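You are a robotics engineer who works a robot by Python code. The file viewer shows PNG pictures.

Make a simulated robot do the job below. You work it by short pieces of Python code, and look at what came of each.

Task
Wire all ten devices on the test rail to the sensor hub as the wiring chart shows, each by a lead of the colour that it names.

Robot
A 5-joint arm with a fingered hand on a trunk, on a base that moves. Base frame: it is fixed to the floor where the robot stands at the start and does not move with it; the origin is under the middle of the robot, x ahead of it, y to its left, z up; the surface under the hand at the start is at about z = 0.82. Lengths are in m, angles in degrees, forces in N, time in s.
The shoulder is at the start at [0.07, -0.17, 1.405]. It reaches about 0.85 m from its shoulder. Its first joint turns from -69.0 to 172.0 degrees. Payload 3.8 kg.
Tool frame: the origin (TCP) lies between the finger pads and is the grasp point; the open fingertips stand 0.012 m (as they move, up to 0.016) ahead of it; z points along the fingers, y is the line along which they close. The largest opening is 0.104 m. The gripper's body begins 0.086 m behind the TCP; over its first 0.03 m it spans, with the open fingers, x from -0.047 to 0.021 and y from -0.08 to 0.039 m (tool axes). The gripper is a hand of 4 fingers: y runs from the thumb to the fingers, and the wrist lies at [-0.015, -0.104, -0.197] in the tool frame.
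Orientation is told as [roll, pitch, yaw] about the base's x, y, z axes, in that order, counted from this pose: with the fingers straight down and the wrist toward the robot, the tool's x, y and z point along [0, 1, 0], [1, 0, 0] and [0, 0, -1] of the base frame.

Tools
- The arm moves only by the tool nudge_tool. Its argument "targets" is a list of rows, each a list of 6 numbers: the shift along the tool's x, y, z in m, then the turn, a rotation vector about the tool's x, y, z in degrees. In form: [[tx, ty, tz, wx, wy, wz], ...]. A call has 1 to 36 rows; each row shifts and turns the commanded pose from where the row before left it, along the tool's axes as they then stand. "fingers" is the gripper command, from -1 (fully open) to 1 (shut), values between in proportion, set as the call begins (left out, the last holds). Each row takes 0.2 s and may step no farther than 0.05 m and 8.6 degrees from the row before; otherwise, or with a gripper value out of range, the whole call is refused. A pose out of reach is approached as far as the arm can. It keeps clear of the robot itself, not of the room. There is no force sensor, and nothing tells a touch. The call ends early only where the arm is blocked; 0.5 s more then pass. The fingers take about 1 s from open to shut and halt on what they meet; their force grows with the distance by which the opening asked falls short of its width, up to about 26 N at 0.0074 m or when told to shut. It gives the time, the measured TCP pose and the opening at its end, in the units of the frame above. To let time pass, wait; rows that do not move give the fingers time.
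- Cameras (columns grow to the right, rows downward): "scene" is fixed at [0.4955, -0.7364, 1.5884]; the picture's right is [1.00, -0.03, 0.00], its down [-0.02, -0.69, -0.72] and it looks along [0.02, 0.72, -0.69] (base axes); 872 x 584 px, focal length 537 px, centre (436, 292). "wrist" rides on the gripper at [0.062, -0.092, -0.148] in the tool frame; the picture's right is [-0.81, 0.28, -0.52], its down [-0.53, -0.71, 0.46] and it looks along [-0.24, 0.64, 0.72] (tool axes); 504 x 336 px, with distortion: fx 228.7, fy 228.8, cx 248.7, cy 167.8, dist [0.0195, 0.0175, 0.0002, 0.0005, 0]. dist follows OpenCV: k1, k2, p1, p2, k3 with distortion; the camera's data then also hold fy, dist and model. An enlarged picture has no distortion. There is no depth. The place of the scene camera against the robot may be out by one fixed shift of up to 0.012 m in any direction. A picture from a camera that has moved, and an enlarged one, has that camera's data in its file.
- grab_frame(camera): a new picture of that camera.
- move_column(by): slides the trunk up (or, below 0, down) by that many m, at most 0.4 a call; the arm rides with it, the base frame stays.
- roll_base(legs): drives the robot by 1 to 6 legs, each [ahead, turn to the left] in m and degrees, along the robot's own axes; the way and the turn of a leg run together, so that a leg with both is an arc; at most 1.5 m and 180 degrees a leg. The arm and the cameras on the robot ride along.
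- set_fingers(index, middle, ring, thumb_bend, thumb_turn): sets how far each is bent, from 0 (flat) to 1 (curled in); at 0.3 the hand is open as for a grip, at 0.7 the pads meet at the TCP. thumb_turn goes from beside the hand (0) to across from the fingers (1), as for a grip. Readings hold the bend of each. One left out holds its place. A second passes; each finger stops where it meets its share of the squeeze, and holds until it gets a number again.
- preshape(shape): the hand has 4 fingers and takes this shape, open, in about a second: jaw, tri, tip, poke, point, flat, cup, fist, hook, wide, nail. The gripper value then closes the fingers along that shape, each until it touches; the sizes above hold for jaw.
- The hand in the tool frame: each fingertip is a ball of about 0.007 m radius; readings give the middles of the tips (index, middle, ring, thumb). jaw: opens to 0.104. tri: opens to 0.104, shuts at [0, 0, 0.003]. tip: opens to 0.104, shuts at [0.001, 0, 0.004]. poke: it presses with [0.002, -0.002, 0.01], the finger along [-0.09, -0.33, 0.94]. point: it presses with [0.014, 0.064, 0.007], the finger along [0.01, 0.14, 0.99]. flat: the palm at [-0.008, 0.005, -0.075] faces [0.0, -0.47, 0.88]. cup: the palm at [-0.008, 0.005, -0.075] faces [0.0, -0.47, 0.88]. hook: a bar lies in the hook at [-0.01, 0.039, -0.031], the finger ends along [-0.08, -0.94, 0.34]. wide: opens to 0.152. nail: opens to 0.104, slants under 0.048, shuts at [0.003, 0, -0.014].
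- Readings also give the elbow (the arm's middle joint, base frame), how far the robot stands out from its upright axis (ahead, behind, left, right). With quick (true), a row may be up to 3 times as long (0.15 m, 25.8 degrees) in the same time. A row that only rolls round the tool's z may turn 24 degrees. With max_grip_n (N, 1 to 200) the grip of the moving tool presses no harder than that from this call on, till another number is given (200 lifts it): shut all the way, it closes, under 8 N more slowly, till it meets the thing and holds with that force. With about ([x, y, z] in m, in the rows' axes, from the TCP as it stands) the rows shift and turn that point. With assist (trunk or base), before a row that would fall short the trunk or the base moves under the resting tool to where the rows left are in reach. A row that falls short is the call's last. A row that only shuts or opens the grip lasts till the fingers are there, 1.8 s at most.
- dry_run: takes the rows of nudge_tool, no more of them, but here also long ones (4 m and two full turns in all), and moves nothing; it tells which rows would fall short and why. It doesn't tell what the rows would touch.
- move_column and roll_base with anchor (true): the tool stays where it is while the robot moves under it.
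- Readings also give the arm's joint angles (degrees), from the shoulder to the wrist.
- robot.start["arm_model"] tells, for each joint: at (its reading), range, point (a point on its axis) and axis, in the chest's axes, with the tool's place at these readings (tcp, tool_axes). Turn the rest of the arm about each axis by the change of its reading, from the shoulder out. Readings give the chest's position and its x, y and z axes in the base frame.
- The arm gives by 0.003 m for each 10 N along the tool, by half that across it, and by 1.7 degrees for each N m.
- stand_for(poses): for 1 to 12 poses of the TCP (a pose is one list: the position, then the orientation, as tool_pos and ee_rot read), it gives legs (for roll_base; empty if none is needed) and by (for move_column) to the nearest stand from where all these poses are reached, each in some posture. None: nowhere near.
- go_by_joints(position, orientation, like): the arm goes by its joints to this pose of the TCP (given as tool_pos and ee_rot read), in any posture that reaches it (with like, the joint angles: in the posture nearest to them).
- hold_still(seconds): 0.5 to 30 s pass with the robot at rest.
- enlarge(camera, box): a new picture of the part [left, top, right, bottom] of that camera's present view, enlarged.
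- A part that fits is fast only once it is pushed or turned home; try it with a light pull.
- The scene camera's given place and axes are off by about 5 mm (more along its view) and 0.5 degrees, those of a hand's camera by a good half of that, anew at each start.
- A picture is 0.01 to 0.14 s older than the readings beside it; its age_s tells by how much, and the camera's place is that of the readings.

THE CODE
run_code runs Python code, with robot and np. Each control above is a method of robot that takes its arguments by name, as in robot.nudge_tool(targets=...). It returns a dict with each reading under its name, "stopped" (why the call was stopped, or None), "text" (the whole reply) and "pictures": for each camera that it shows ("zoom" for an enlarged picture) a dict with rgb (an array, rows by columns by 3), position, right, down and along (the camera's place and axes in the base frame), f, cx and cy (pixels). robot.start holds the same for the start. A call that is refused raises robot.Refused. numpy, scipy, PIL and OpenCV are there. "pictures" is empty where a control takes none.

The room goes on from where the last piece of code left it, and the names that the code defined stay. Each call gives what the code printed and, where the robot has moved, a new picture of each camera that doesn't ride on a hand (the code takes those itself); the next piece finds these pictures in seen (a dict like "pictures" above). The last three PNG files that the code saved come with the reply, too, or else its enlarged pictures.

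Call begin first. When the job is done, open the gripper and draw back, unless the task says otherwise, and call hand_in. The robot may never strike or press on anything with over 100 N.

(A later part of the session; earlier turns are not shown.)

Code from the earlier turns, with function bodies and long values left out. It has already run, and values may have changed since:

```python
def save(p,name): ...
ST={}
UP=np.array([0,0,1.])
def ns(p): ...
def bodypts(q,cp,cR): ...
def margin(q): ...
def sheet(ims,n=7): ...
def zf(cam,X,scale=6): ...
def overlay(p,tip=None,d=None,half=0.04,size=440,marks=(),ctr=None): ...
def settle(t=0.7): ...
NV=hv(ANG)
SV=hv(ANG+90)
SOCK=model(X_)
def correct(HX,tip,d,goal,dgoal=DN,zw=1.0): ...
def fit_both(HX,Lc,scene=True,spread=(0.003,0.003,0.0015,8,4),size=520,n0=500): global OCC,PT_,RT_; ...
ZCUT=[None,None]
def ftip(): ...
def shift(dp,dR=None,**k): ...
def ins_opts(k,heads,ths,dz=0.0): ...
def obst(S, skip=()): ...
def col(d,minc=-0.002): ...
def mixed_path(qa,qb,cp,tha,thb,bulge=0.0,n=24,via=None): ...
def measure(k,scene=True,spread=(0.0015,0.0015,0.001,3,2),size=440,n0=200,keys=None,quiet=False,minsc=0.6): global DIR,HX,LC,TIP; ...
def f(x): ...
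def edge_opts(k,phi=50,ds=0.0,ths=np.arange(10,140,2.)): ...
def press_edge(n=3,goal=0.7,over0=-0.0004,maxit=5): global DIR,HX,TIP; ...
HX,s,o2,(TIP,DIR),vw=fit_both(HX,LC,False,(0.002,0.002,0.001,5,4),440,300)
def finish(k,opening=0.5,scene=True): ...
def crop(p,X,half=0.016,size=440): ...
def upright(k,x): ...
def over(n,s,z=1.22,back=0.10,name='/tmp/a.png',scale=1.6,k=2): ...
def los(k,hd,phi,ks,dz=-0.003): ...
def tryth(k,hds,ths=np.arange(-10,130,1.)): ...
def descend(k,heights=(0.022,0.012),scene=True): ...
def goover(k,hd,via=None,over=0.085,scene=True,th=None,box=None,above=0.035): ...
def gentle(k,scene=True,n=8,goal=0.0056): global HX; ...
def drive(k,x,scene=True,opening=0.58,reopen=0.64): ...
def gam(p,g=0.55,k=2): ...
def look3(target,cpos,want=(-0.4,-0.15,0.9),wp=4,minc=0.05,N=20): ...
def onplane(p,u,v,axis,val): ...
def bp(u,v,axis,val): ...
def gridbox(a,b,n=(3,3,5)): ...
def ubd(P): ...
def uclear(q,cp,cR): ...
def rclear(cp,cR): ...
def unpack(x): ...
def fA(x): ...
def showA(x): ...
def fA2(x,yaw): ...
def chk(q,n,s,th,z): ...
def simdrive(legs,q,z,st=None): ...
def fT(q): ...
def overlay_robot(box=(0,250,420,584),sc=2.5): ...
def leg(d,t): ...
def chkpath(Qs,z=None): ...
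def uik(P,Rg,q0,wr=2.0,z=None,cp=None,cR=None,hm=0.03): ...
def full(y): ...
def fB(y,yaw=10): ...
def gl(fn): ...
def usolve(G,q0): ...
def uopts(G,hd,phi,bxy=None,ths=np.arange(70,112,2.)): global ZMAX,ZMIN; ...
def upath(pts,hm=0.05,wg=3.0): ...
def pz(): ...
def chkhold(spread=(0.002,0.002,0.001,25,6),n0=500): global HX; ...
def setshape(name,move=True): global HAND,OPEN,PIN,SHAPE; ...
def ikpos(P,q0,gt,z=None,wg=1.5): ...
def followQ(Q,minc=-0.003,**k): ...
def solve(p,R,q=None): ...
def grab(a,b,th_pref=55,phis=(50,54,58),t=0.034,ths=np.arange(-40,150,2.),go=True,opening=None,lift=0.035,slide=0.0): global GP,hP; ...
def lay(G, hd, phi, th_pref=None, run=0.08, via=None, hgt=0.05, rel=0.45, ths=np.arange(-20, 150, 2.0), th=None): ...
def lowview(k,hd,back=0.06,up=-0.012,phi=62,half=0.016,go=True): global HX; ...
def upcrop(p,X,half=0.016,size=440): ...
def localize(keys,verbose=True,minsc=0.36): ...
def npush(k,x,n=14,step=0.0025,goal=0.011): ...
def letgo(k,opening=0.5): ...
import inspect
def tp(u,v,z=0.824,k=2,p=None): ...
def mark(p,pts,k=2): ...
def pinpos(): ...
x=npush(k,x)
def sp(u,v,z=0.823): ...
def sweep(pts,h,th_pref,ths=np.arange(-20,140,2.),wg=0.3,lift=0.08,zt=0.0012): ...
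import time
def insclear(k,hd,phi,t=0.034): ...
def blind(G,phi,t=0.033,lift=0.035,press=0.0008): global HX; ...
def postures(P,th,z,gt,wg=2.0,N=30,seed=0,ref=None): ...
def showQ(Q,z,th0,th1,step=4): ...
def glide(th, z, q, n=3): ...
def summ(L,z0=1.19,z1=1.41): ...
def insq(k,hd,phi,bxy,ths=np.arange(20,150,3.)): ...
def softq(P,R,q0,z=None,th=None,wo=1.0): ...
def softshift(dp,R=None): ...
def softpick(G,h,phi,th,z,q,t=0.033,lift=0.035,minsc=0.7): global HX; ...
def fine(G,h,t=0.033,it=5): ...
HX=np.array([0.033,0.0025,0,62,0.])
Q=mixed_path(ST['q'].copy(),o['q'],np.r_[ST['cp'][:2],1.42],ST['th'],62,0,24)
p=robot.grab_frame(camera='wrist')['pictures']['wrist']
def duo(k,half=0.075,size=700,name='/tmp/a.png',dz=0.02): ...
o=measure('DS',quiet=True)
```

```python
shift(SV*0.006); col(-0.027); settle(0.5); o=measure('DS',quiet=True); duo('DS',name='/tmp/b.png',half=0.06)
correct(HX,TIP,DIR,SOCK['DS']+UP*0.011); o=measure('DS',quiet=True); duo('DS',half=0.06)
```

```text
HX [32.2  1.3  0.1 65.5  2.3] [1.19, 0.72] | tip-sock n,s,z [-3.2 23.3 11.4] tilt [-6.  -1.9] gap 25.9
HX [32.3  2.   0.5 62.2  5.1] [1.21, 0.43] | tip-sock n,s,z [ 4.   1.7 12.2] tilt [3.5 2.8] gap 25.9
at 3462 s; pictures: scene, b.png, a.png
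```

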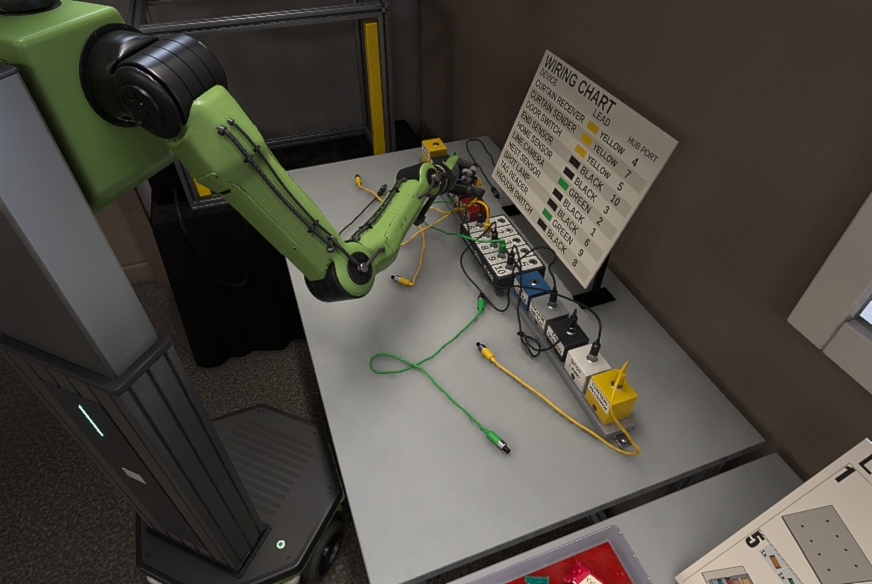

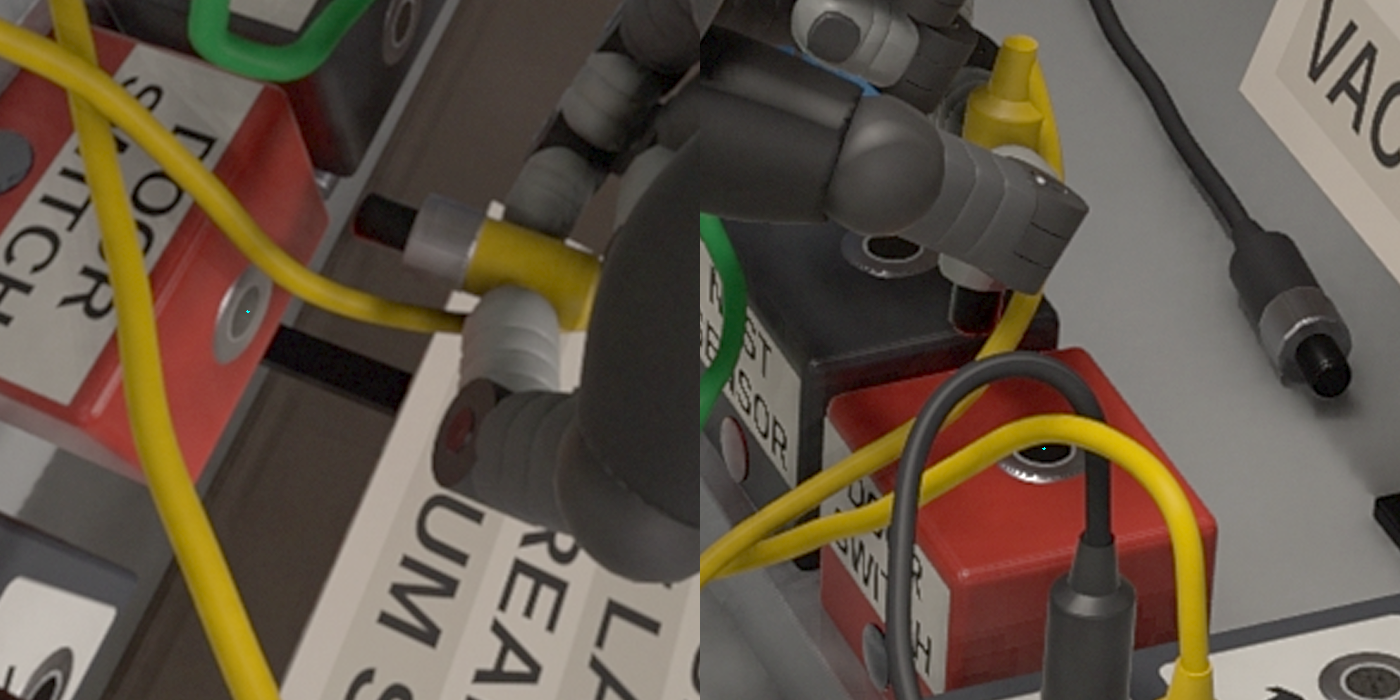

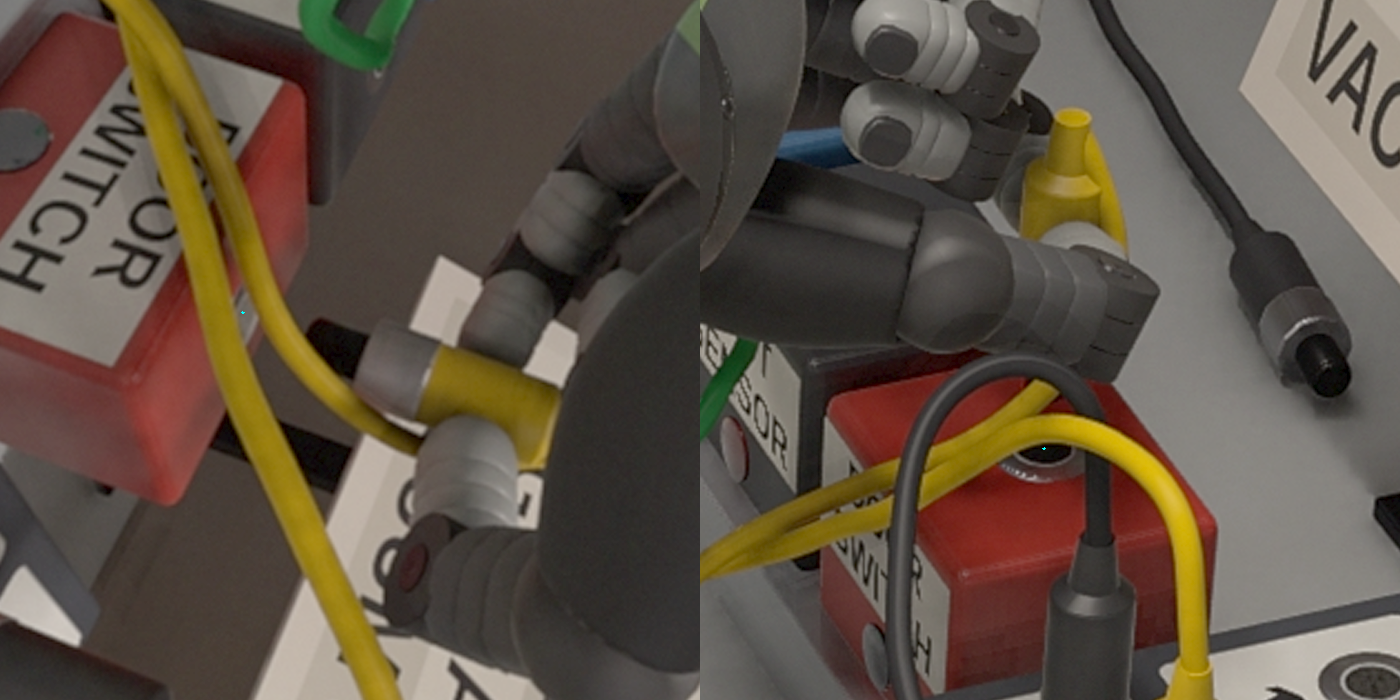

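```python
col(0.04); shift(-SV*0.03-NV*0.004); settle(0.5); o=measure('DS',quiet=True); duo('DS',name='/tmp/b.png',half=0.07,dz=0.035)
S=bodypts(ST['q'],ST['cp'],ST['cR']); print(np.round(obst(S-[0,0,0.025,0])[:20]*1000))
```

```text
HX [31.9  1.2  0.1 67.5  1.5] [1.58, 0.73] | tip-sock n,s,z [ -3.6 -29.2  52.5] tilt [-2.2 -0.3] gap 25.9
[ 52.  29.  56.  63.  71.  25.  31.  37.  44.  59.  60.  55.  74.  70.  89.  74.  77.  99. 109. 144.]
at 3465 s; pictures: scene, a.png, b.png
```

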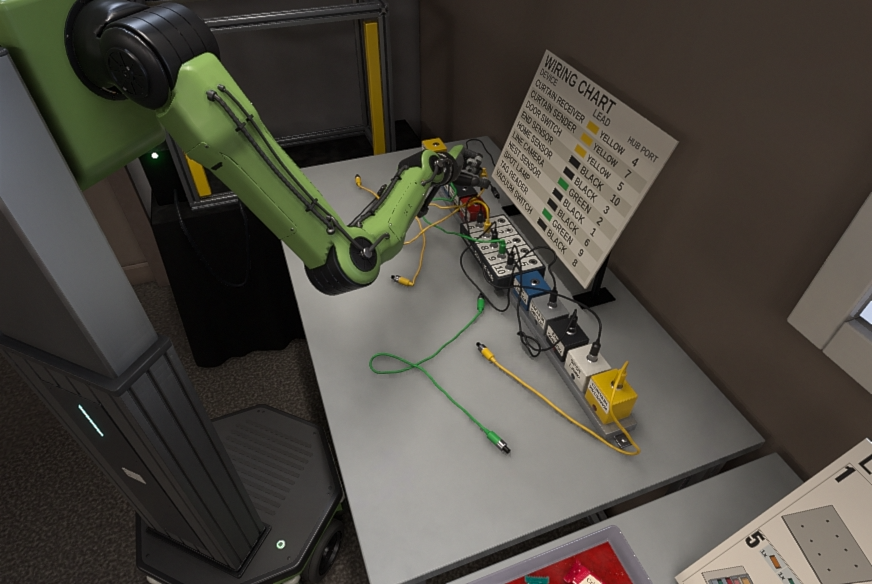

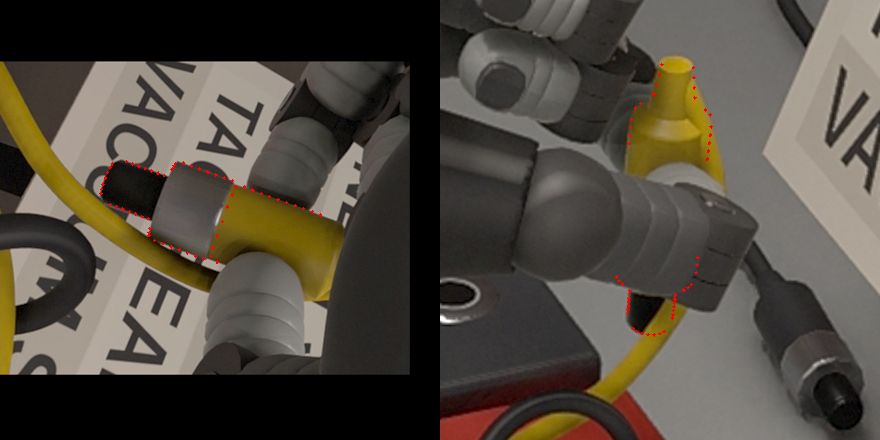

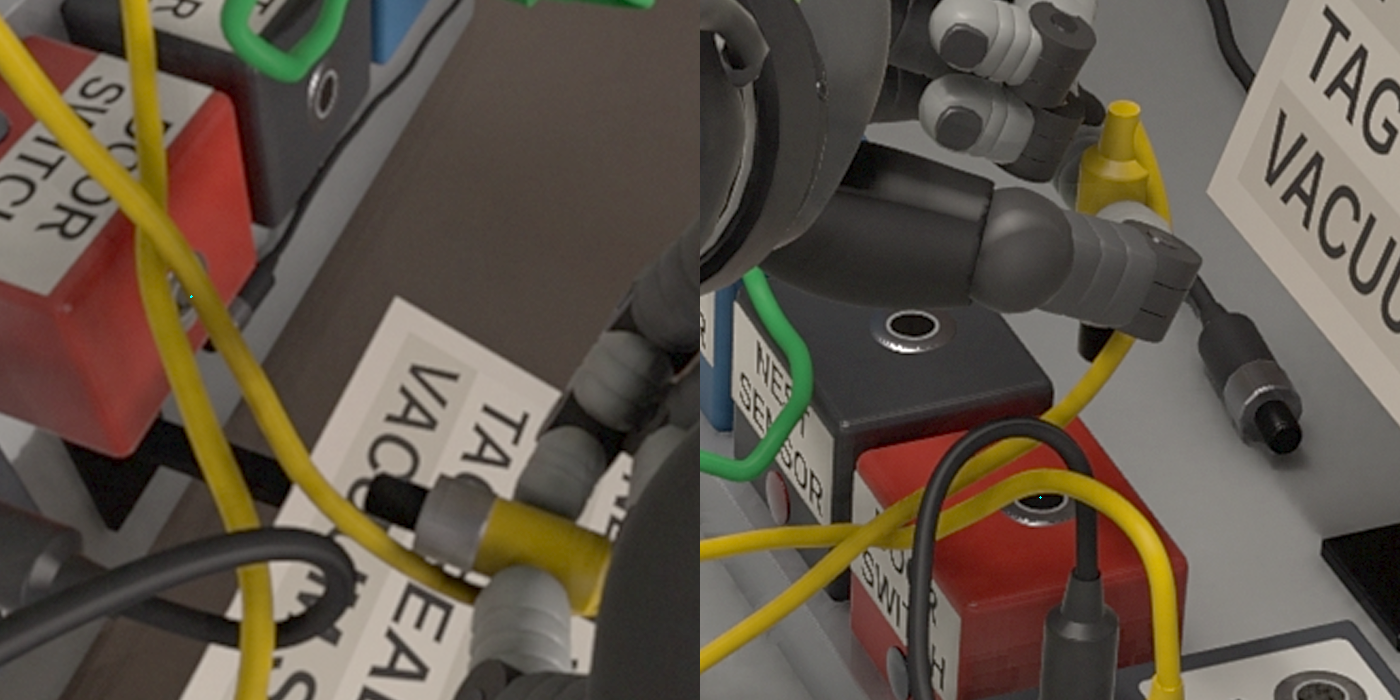

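```python
col(0.05); softshift(-NV*0.04); softshift(-NV*0.03-SV*0.02); settle(0.8); duo('DS',name='/tmp/b.png',half=0.11,dz=0.07)
softshift(NV*0.035); softshift(NV*0.035); settle(0.8); print(ns(pinpos()-SOCK['DS'])); duo('DS',name='/tmp/c.png',half=0.11,dz=0.07)
```

```text
[-0.0036 -0.0479  0.136 ]
at 3472 s; pictures: scene, b.png, c.png
```

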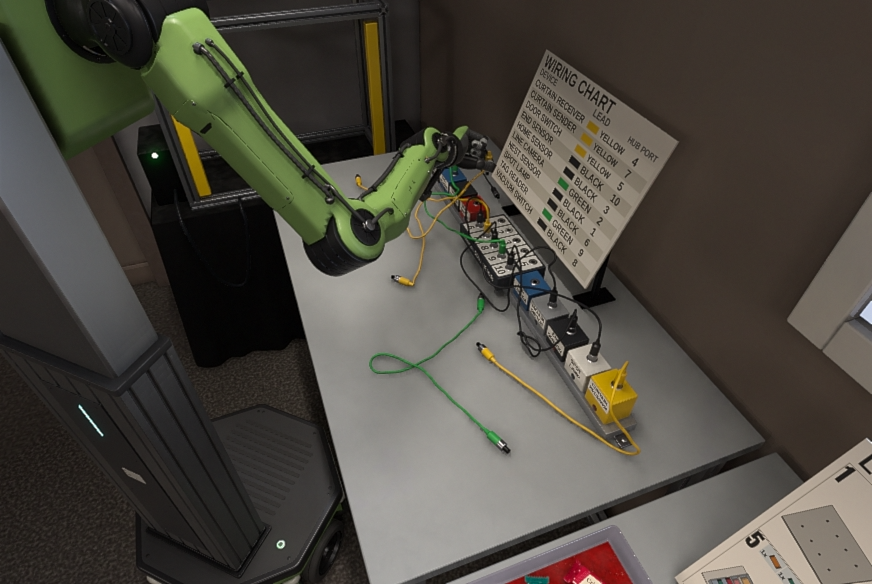

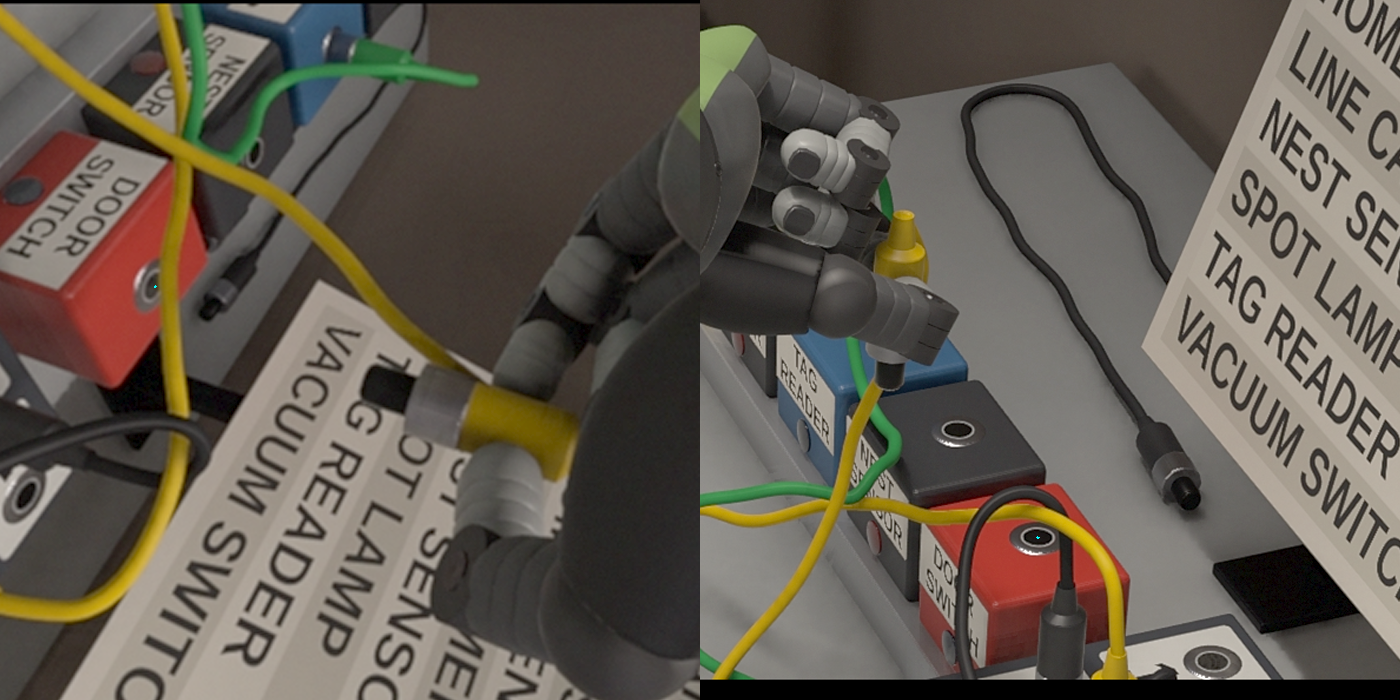

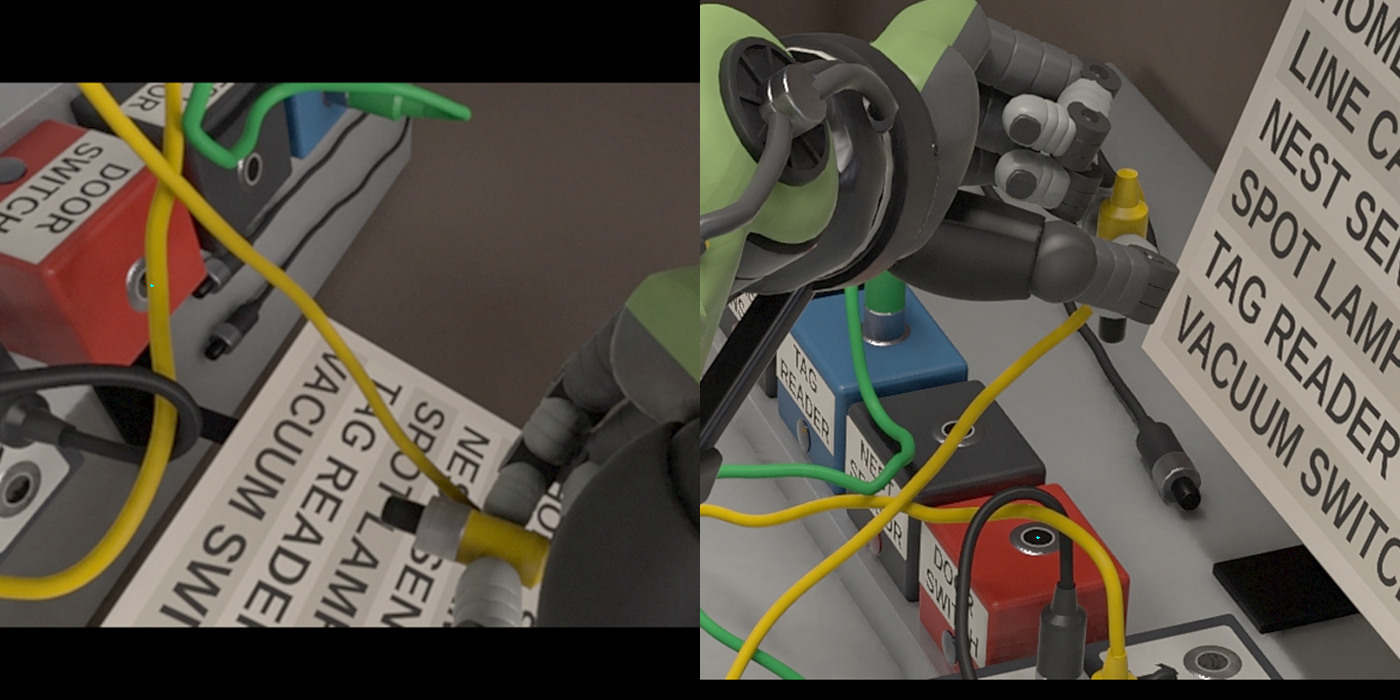

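```python
col(-0.045); o=measure('DS',quiet=True); print(correct(HX,TIP,DIR,SOCK['DS']+UP*0.045-SV*0.02)); col(-0.02); o=measure('DS',quiet=True); print(correct(HX,TIP,DIR,SOCK['DS']+UP*0.016)); o=measure('DS'); save(sheet(o,len(o)),'/tmp/b.png'); duo('DS',half=0.06)
```

```text
HX [32.   0.6 -0.3 65.6  2.1] [1.59, 1.08] | tip-sock n,s,z [ -3.5 -49.1  58.4] tilt [-0.3  0.1] gap 25.9
(array([ 5. , -5.2, -2.1, -2.1, -6. ]), np.float64(-14.5))
HX [32.3  0.7 -0.3 67.6  0.9] [1.23, 0.67] | tip-sock n,s,z [ -1.2 -19.4  23.9] tilt [-2.1 -1. ] gap 25.9
(array([ 1.5, -2.3, -1.6,  3.3, -3.4]), np.float64(-10.2))
  loc n -1
HX [32.5  2.3  0.8 65.6  1.7] [1.5, 0.51] | tip-sock n,s,z [ 0.4  1.9 15.6] tilt [1.9 0.4] gap 25.9
at 3479 s; pictures: scene, b.png, a.png
```

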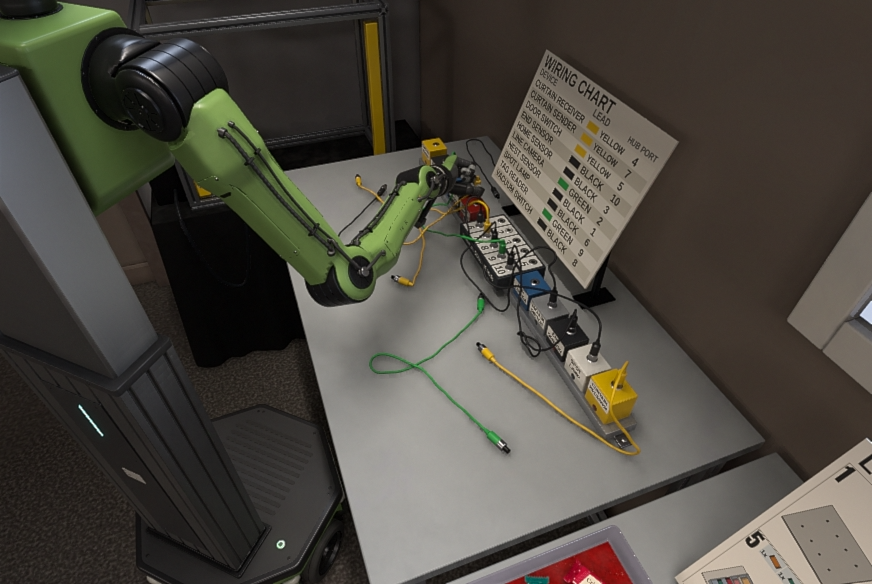

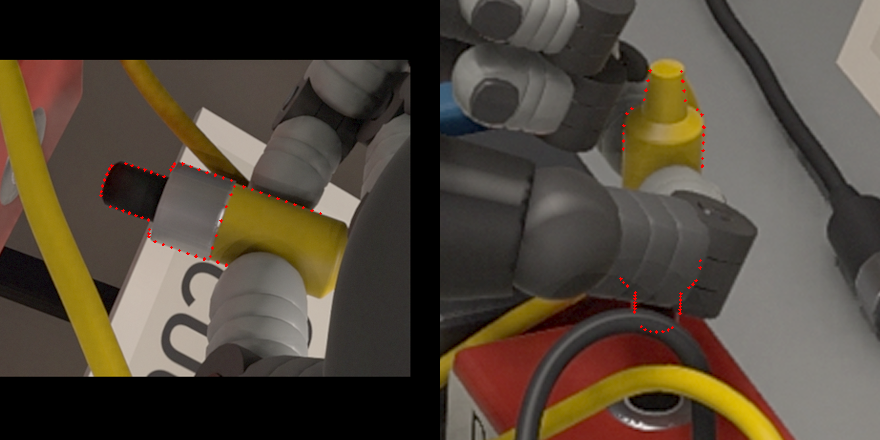

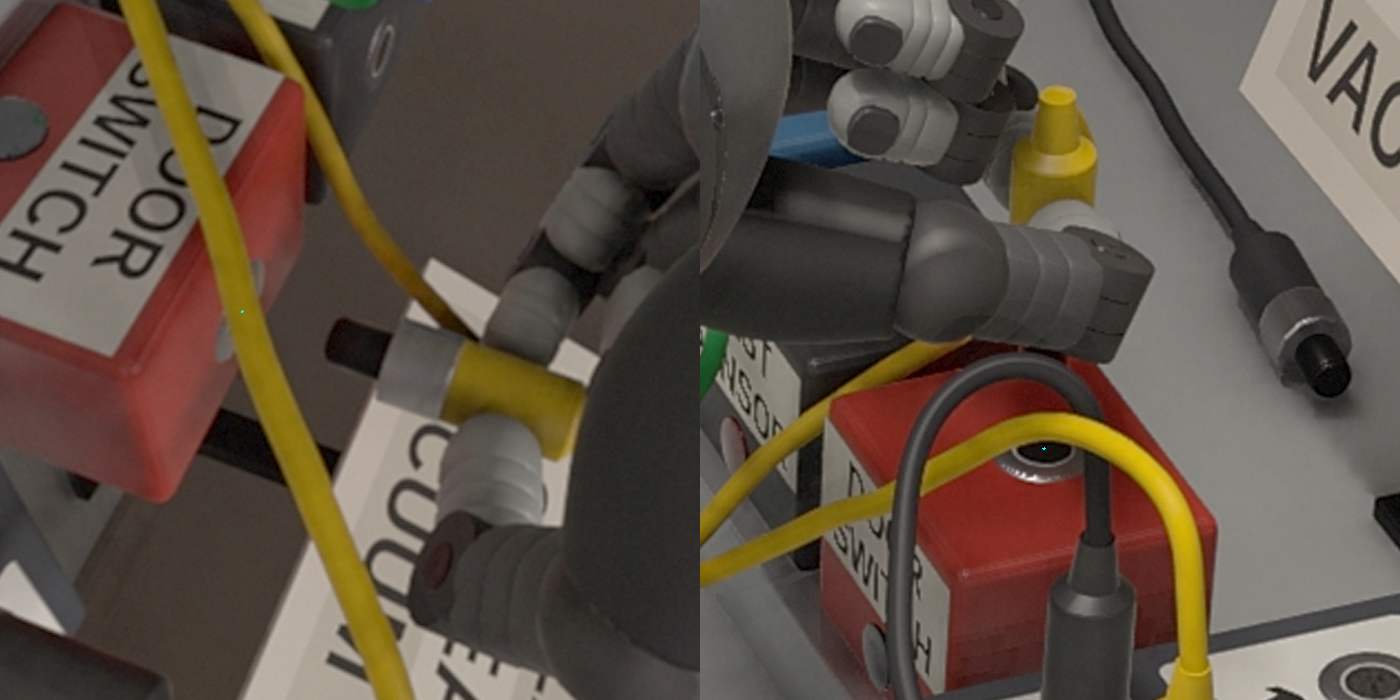

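```python
YP=[None]
src=inspect.getsource(fit_both).replace("pr=lambda x:0.005*(((x[2]-ym)/0.0015)**2+(x[4]/4)**2)","pr=lambda x:0.005*(((x[2]-ym)/0.0015)**2+(x[4]/4)**2)+(0 if YP[0] is None else 0.03*((x[2]-YP[0])/0.0005)**2)")
import linecache
def define(src,name):
    fn='<def %s %d>'%(name,len(linecache.cache)); linecache.cache[fn]=(len(src),None,src.splitlines(True),fn); exec(compile(src,fn,'exec'),globals())
define(src,'fit_both')
YP[0]=-0.0003; HX[1]=0.0007; HX[2]=-0.0003
x=gentle('DS',n=14,goal=0.005); print(x,ftip())
```

```text
HX [32.2  1.8  0.3 65.7  2.1] [1.43, 0.59] | tip-sock n,s,z [ 0.4  0.8 11.4] tilt [1.9 0.8] gap 25.9
HX [32.3  1.6  0.2 66.2  2.4] [1.36, 0.62] | tip-sock n,s,z [-0.3  1.  11.3] tilt [1.3 1.1] gap 24.9
HX [32.4  1.2 -0.1 66.8  2.3] [0.88, 0.57] | tip-sock n,s,z [-0.1 -0.4  4.2] tilt [0.8 1.1] gap 24.9
aligned [-0.1 -0.4  4.2] w 0.9 24.9
DS depth 1.3 tilt n 2.6 s 4.3 [0.38, 0.41] HX [31.6  1.4  0.2 65.1  5.5] tool [11.3 -3.9 26.9] [  2.3  12.1 -14.    2.1 -12.9 -15.9]
DS depth 0.5 tilt n 2.2 s 0.9 [0.49, 0.44] HX [31.8  1.8  0.4 65.3  2.2] tool [11.  -2.3 28. ] [  3.7  10.6 -14.2   2.1 -12.9 -15.9]
DS depth 1.3 tilt n 1.2 s -1.4 [0.53, 0.45] HX [31.4  1.8  0.6 66.2 -0.4] tool [11.7 -1.2 26.8] [  3.7  10.6 -14.2   2.1 -12.9 -15.9]
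DS depth -3.4 tilt n 3.7 s 3.0 [0.31, 0.58] HX [26.7 -0.6 -1.3 64.2  4. ] tool [13.  -1.7 26.9] [  3.7  10.6 -14.2   1.  -12.  -16.4]
  not in; again
HX [31.1  1.2 -0.2 68.   1.4] [0.63, 0.65] | tip-sock n,s,z [ 0.9 -0.1  3. ] tilt [-0.3  0.5] gap 24.4
HX [32.3  0.9 -0.2 65.7  1.8] [0.84, 0.63] | tip-sock n,s,z [2.  0.6 2.9] tilt [1.9 0.8] gap 24.4
HX [32.3  1.5  0.1 63.7  4.1] [0.74, 0.57] | tip-sock n,s,z [1.6 1.1 1.7] tilt [4.  2.8] gap 24.4
HX [32.2  0.9 -0.2 66.3  1.8] [1.14, 0.64] | tip-sock n,s,z [-1.7 -1.3  5. ] tilt [-2.7 -1.8] gap 24.4
HX [32.2  2.   0.2 65.9  3.1] [0.85, 0.62] | tip-sock n,s,z [-0.2  1.4  2. ] tilt [0.4 1.2] gap 24.4
HX [32.1  1.8  0.3 65.2  3.2] [0.79, 0.6] | tip-sock n,s,z [1.3 0.  2.8] tilt [1.1 1.2] gap 24.4
aligned [1.3 0.  2.8] w 0.4 24.4
Traceback (most recent call last):
  File "code416", line 8, in <module>
    x=gentle('DS',n=14,goal=0.005); print(x,ftip())
  File "code268", line 18, in gentle
    e=ns(TIP-SOCK[k]); print('aligned',np.round(e*1000,1),'w',wbest(),gap()); assert np.linalg.norm(e[:2])<0.001; keep=HX.copy()
                                                                                     ^^^^^^^^^^^^^^^^^^^^^^^^^^^
AssertionError
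at 3498 s; pictures: scene, a.png
```

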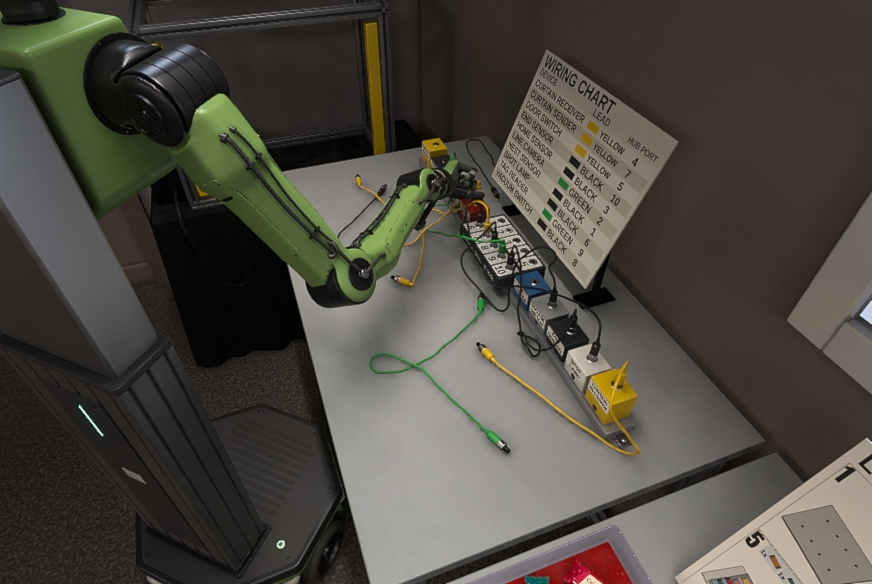

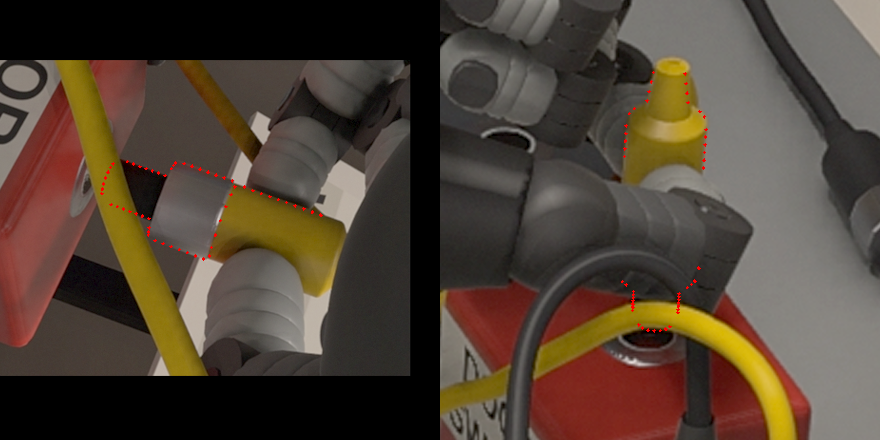

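```python
define('''
WBOX=[[0,0,210,140],[0,100,210,240],[0,196,210,336],[170,0,380,140]]
PATCH=[]
for k_ in ['CR','SL','ES','VS','LC','DS','NS','TR','HS','CS']:
    n_,s_,z_=ns(SOCK[k_])
    for ds_ in(-0.015,0,0.015): PATCH.append((xyz(0.6527,s_+ds_,z_-0.016),-SV,DN,0.0075,0.0006))
for i_ in range(1,11):
    n_,s_,z_=ns(SOCK[str(i_)]); PATCH.append((xyz(n_-0.021,s_,0.8722),-SV,-NV,0.008,0.0004))
c_,sn_=np.cos(np.radians(20.6)),np.sin(np.radians(20.6)); CUP=NV*sn_+UP*c_
for s_ in np.arange(-0.245,0.15,0.03):
    for u_ in(0.02,0.045,0.07,0.095): PATCH.append((xyz(0.750,s_,0.902)+CUP*u_,-SV,-CUP,0.011,0.002))
LIB={}
def wpics(): return [fix(robot.enlarge(camera='wrist',box=b)['pictures']['zoom'],'wrist') for b in WBOX]
def patchims(Z,margin_):
    c=wcam(ST['p'],ST['R']); a,d=hand_mk(HX); out={}
    S=np.vstack([occluders(ST['p'],ST['R'])]+[np.r_[ST['p']+ST['R']@(a-t*d),0.008] for t in(0.003,0.015,0.03,0.045)]+[np.r_[SOCK[k]+UP*h,0.008] for k in PLUGGED for h in(0.006,0.02,0.033)])
    for i,(X,ex,ey,h,pe) in enumerate(PATCH):
        v=c['position']-X; L=np.linalg.norm(v); C=np.array([X+a_*h*ex+b_*h*ey for a_ in(-1,1) for b_ in(-1,1)]+[X])
        if L>0.33 or -v@c['along']<0.04 or v@np.cross(ey,ex)/L<0.3 or not visible(c['position'],C,S).all(): continue
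        uv=proj(c,C)
        if ((uv[:,0]>240)&(uv[:,1]>150)).any() or ((uv[:,0]>290)&(uv[:,1]>70)).any(): continue
        C=np.array([X+a_*(h+margin_)*ex+b_*(h+margin_)*ey for a_ in(-1,1) for b_ in(-1,1)])
        for z in Z:
            uv=proj(z,C); H_,W_=z['rgb'].shape[:2]
            if uv.min()>1 and uv[:,0].max()<W_-2 and uv[:,1].max()<H_-2:
                im,G=rect(z,X,half=h+margin_,ppm=5000,ex=ex,ey=ey); out[i]=(im,G,z['position']); break
    return out
def gray_(im): return cv2.GaussianBlur(np.log(im.astype(np.float32).mean(2)+10),(0,0),1.2)
def learn(Z,L):
    n=0
    for i,(im,G,cp) in patchims([applyloc(z,L) for z in Z],0).items():
        f=im.astype(float); sat=(f[...,1]-f[...,2])/(f.sum(2)+10)
        if (sat>0.12).mean()>0.02: continue
        g=gray_(im); gx,gy=cv2.Sobel(g,cv2.CV_32F,1,0),cv2.Sobel(g,cv2.CV_32F,0,1); e=np.linalg.eigvalsh(np.cov(np.c_[gx.ravel(),gy.ravel()].T))
        if g.std()>0.1 and e[0]>0.1*e[1]: LIB.setdefault(i,[]).append((cp.copy(),g)); n+=1
    return n
def patchobs(Z):
    obs=[]
    for i,(im,G,cp) in patchims(Z,0.003).items():
        if i not in LIB: continue
        X=PATCH[i][0]; u=lambda c:(c-X)/np.linalg.norm(c-X); ang=[np.arccos(min(1,u(cp)@u(c))) for c,_ in LIB[i]]; j=int(np.argmin(ang))
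        if ang[j]>0.7: continue
        T=LIB[i][j][1]; r=cv2.matchTemplate(gray_(im),T,cv2.TM_CCOEFF_NORMED); b,a=np.unravel_index(r.argmax(),r.shape)
        if r.max()<0.8 or min(a,b)<1 or a>r.shape[1]-2 or b>r.shape[0]-2: continue
        sub=lambda m,c,p:0.5*(m-p)/(m-2*c+p); da=a+sub(*r[b,a-1:a+2])-(r.shape[1]-1)/2; db=b+sub(*r[b-1:b+2,a])-(r.shape[0]-1)/2
        obs.append((i,X+(da*PATCH[i][1]+db*PATCH[i][2])/5000,X,0.00012+PATCH[i][4]*ang[j],cp))
    return obs
def sockobs(keys,minsc=0.36):
    obs=[];Zs=[];c=wcam(ST['p'],ST['R']); a,d=hand_mk(HX)
    S=np.vstack([occluders(ST['p'],ST['R'])]+[np.r_[ST['p']+ST['R']@(a-t*d),0.008] for t in(0.003,0.015,0.03)]); S[:,3]+=0.003
    for k in keys:
        X=SOCK[k]; v=c['position']-X
        if k in PLUGGED or -v@c['along']<0.05 or v[2]/np.linalg.norm(v)<0.15 or not visible(c['position'],X[None],S)[0]: continue
        u,v=proj(c,X)
        if not(8<u<496 and 8<v<328) or (u>285 and v>110): continue
        z=None
        for zz in Zs:
            u,v=proj(zz,X);h,w=zz['rgb'].shape[:2]
            if 55<u<w-55 and 55<v<h-55: z=zz
        if z is None: z=zf('wrist',X,5);Zs.append(z)
        Y,sc,o=findsock(z,X,search=0.005)
        if sc>minsc: obs.append((k,Y,X,0.00012,z['position']))
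    return obs
def solveloc(good):
    good=list(good)
    def f(x):
        out=[x[:3]/0.001,x[3:]/0.002]; E=Rot.from_rotvec(x[3:]).as_matrix()
        for k,Y,X,sg,c0 in good:
            d=E@(Y-c0);d/=np.linalg.norm(d); out.append(np.cross(X-c0-x[:3],d)/sg)
        return np.concatenate(out)
    while True:
        s=least_squares(f,np.zeros(6),x_scale=0.001,loss='soft_l1',f_scale=2); r=np.linalg.norm(f(s.x)[6:].reshape(-1,3),axis=1)
        if len(good)>1 and r.max()>2.6: good.pop(int(r.argmax()))
        else: break
    c0=good[0][4] if good else wcam(ST['p'],ST['R'])['position']; E=Rot.from_rotvec(s.x[3:]).as_matrix()
    return dict(t=c0+s.x[:3]-E@c0,E=E,n=len(good),x=s.x,used=[g[0] for g in good],rms=float(np.sqrt((r**2).mean())) if len(r) else 0)
def localize(keys,verbose=True,minsc=0.36,teach=False):
    Z=wpics(); so=sockobs(keys,minsc); po=patchobs(Z); L=solveloc(so+po); nsock=sum(isinstance(u,str) for u in L['used']); nl=0
    if teach or nsock>=3: nl=learn(Z,L)
    if verbose: print('  loc',np.round(ns(L['x'][:3])*1000,1),np.round(L['x'][3:]*1000,1),'socks',[u for u in L['used'] if isinstance(u,str)],'patches %d/%d'%(L['n']-nsock,len(po)),'rms %.1f'%L['rms'],'learnt',nl)
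    return L
''','patchloc')
YP[0]=None; ZCUT[1]=None; HH=[]
col(0.022); settle(0.5)
for dz in(0.03,0.02,-0.02,-0.02):
    col(dz); settle(0.5); t0=time.time(); o=measure('DS'); HH.append(HX.copy()); print('   %.1f s'%(time.time()-t0))
duo('DS',half=0.06)
```

```text
loc [1.3 0.7 0.4] [ 1.8 -0.  -1.1] socks ['2', 'HS'] patches 0/0 rms 0.2 learnt 0
HX [32.   0.4 -0.4 67.2  0.8] [1.58, 1.15] | tip-sock n,s,z [-0.3 -1.9 55.2] tilt [-1.1 -1. ] gap 24.4
   20.1 s
  loc [ 0.9  0.5 -0.2] [ 0.1 -0.2 -0.4] socks ['2', 'HS'] patches 0/0 rms 0.1 learnt 0
HX [32.   0.5 -0.5 67.   1.3] [1.56, 1.13] | tip-sock n,s,z [-0.4 -0.9 75.2] tilt [-0.8 -0.5] gap 24.4
   16.8 s
  loc [0.4 0.9 0.7] [ 0.8 -0.3 -0.5] socks ['NS', 'HS'] patches 0/0 rms 0.2 learnt 0
HX [32.   0.9 -0.1 67.1  0.8] [1.67, 1.17] | tip-sock n,s,z [-1.  -1.2 55.6] tilt [-1.  -1.1] gap 24.4
   22.5 s
  loc [ 0.4  0.2 -0.5] [-0.4 -0.  -0.3] socks ['NS', '2', 'HS'] patches 0/0 rms 0.1 learnt 8
HX [32.   0.6 -0.3 67.   1.1] [1.72, 1.13] | tip-sock n,s,z [-0.4 -1.3 35.2] tilt [-0.9 -0.7] gap 24.4
   21.0 s
at 3506 s; pictures: scene, a.png
```

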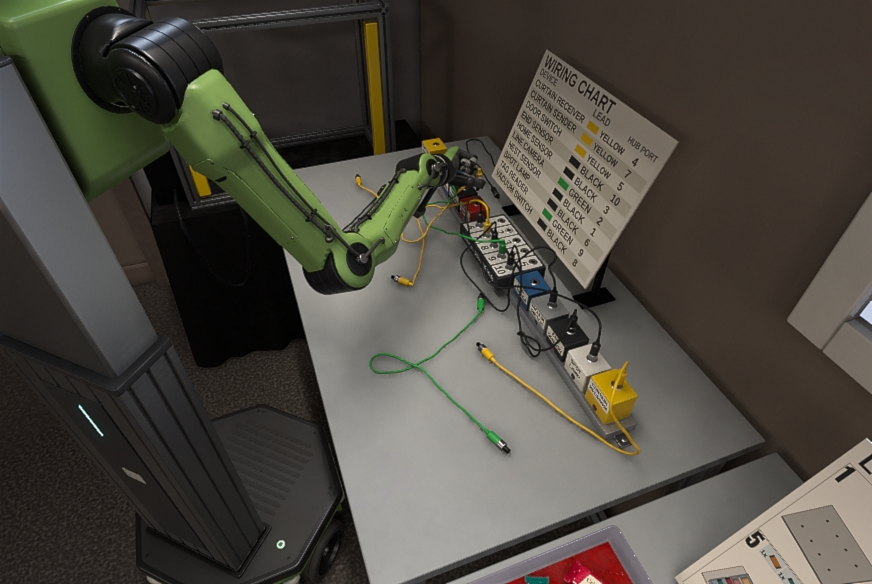

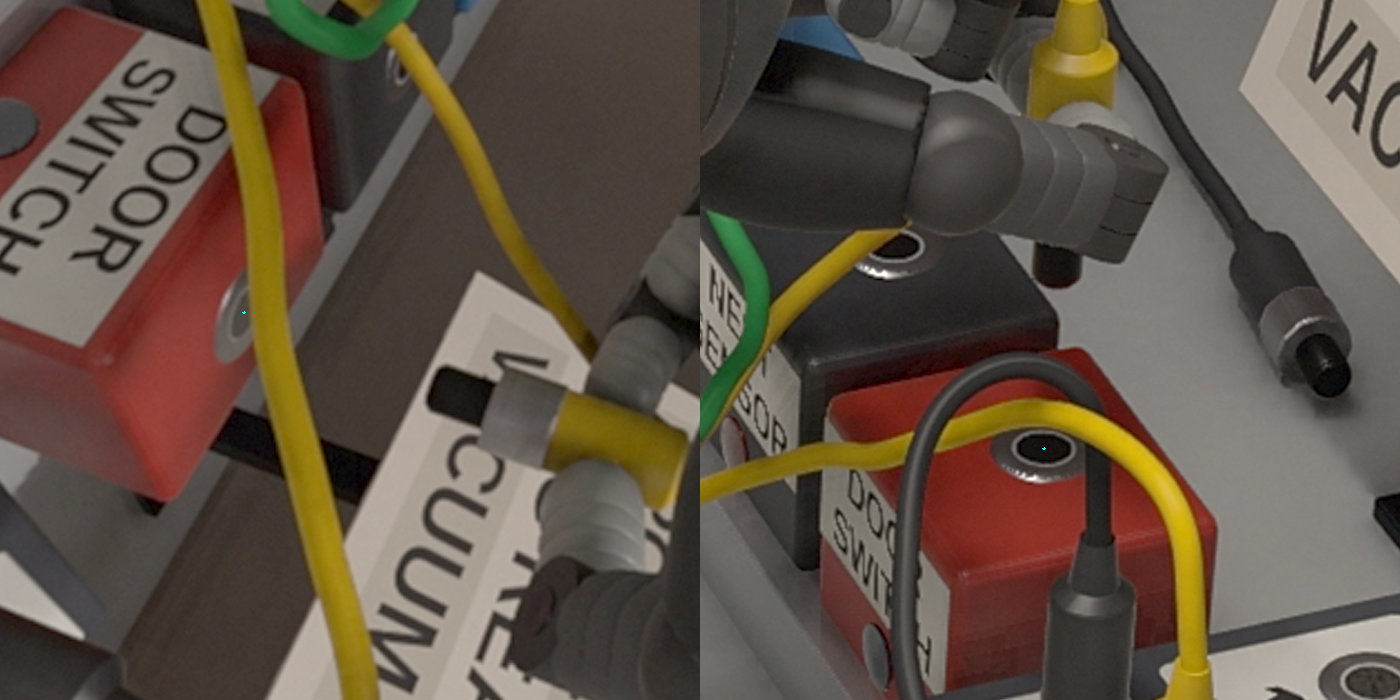

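```python
define('''
def mfix(k,verbose=True):
    global TIP,DIR,LC,PT_,RT_
    LC=localize(near(k,5),verbose=verbose); PT_,RT_=tool_from_cam(applyloc(fix(rawcam('wrist'),'wrist'),LC)); a,d=hand_mk(HX); TIP,DIR=PT_+RT_@a,RT_@d
    print('   tip-sock',np.round(ns(TIP-SOCK[k])*1000,1),'tilt',np.round(np.degrees(ns(DIR)[:2]),1))
def align2(k,height=0.004,maxit=5,tol=0.0006):
    for i in range(maxit):
        e=ns(TIP-SOCK[k]); tl=np.degrees(np.linalg.norm(DIR[:2]))
        if np.linalg.norm(e[:2])<tol and tl<2.0 and e[2]<height+0.003: return True
        if e[2]<height+0.003 and tl<2.0 and np.linalg.norm(e[:2])<0.0025: tr(-0.8*(TIP-SOCK[k])*[1,1,0]); settle(0.5)
        elif tl<1.5: shift(SOCK[k]+UP*height-TIP); settle(0.5)
        else: correct(HX,TIP,DIR,SOCK[k]+UP*(height if e[2]<0.016 else 0.010))
        mfix(k)
    return np.linalg.norm(ns(TIP-SOCK[k])[:2])<0.0009
def showtip(k,half=0.04,size=520,name='/tmp/a.png'):
    ZCUT[0]=SOCK[k][2]
    try: ims=[overlay(p,TIP,DIR,half=half,size=size,marks=[SOCK[k]]) for p in(applyloc(zf('wrist',TIP-0.015*DIR,4.5),LC),zf('scene',TIP-0.02*DIR,6))]
    finally: ZCUT[0]=None
    save(np.hstack(ims),name)
''','mfix')
HX=np.mean(HH,0); t0=time.time(); print(align2('DS')); showtip('DS'); print(time.time()-t0)
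```

```text
loc [ 0.6  1.2 -0.4] [ 0.2 -0.1 -0.4] socks [] patches 8/8 rms 0.4 learnt 0
   tip-sock [-0.5 -0.2  4.5] tilt [-1.  -0.8]
True
17.302037239074707
at 3508 s; pictures: scene, a.png
```

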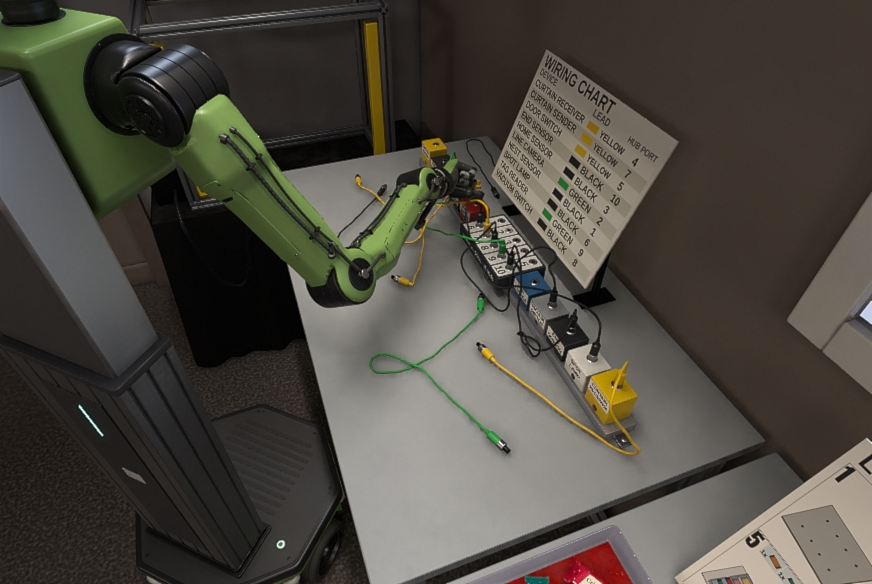

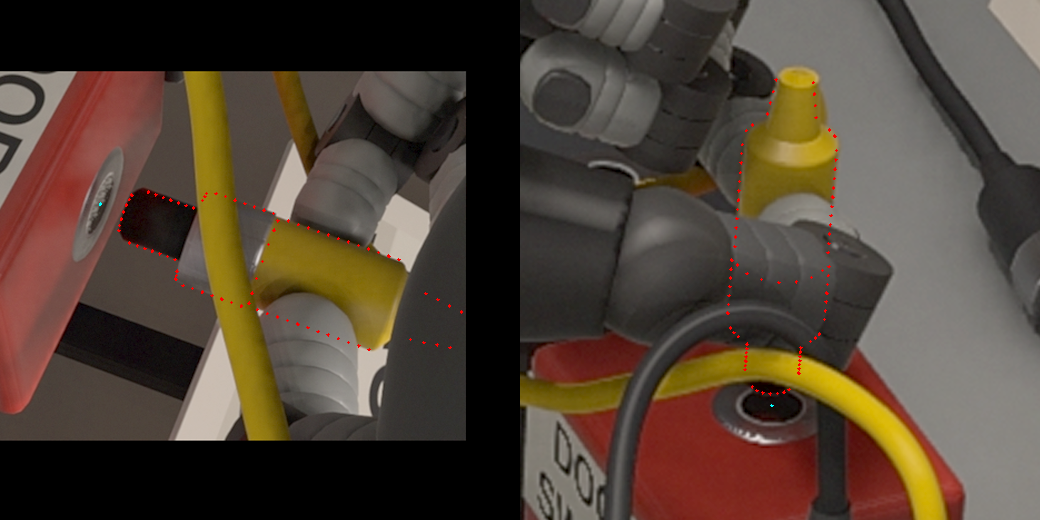

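```python
define('''
def enter2(k,goal=0.005,scene=True,n=7):
    global HX
    e=ns(TIP-SOCK[k]); keep=HX.copy(); col(-e[2]-0.0025); settle(0.5); x,o=insock(k,0.0023,(0,0),scene=scene,spread=(0.0015,4,4)); slow=0
    for i in range(n):
        if x[0]>goal or slow>=3 or HX[0]<keep[0]-0.004: break
        shift(-UP*0.0015+np.clip(np.r_[DIR[:2],0]*0.015,-0.0008,0.0008)); settle(0.5); d0=x[0]; x,o=insock(k,x[0]+0.0009,x[1:3],scene=scene,spread=(0.0018,4,4)); slow=slow+1 if x[0]<d0+0.0003 else 0
    save(sheet(o,len(o)),'/tmp/a.png'); return x
''','enter2')
x=enter2('DS')
```

```text
DS depth 2.1 tilt n -0.3 s -0.9 [0.71, 0.53] HX [31.7  0.9 -0.3 66.4  0.9] tool [13.4 -0.8 26.1] [  3.4  11.4 -13.1   2.9 -13.  -14.8]
DS depth 2.8 tilt n 0.2 s -2.3 [0.66, 0.5] HX [31.3  1.   0.1 65.7 -0.5] tool [12.8 -0.5 24.9] [  3.4  11.  -13.7   2.3 -11.7 -14.7]
DS depth 3.4 tilt n -0.3 s -1.2 [0.62, 0.47] HX [31.2  1.   0.3 66.4  0.5] tool [13.2 -1.2 24.3] [  3.4  11.  -13.7   2.3 -11.7 -14.7]
DS depth 5.8 tilt n -2.1 s -5.0 [0.5, 0.48] HX [32.   1.6  2.  67.8 -3.5] tool [13.3 -1.  22.8] [  3.4  11.  -13.7   2.3 -11.7 -14.7]
at 3514 s; pictures: scene, a.png
```

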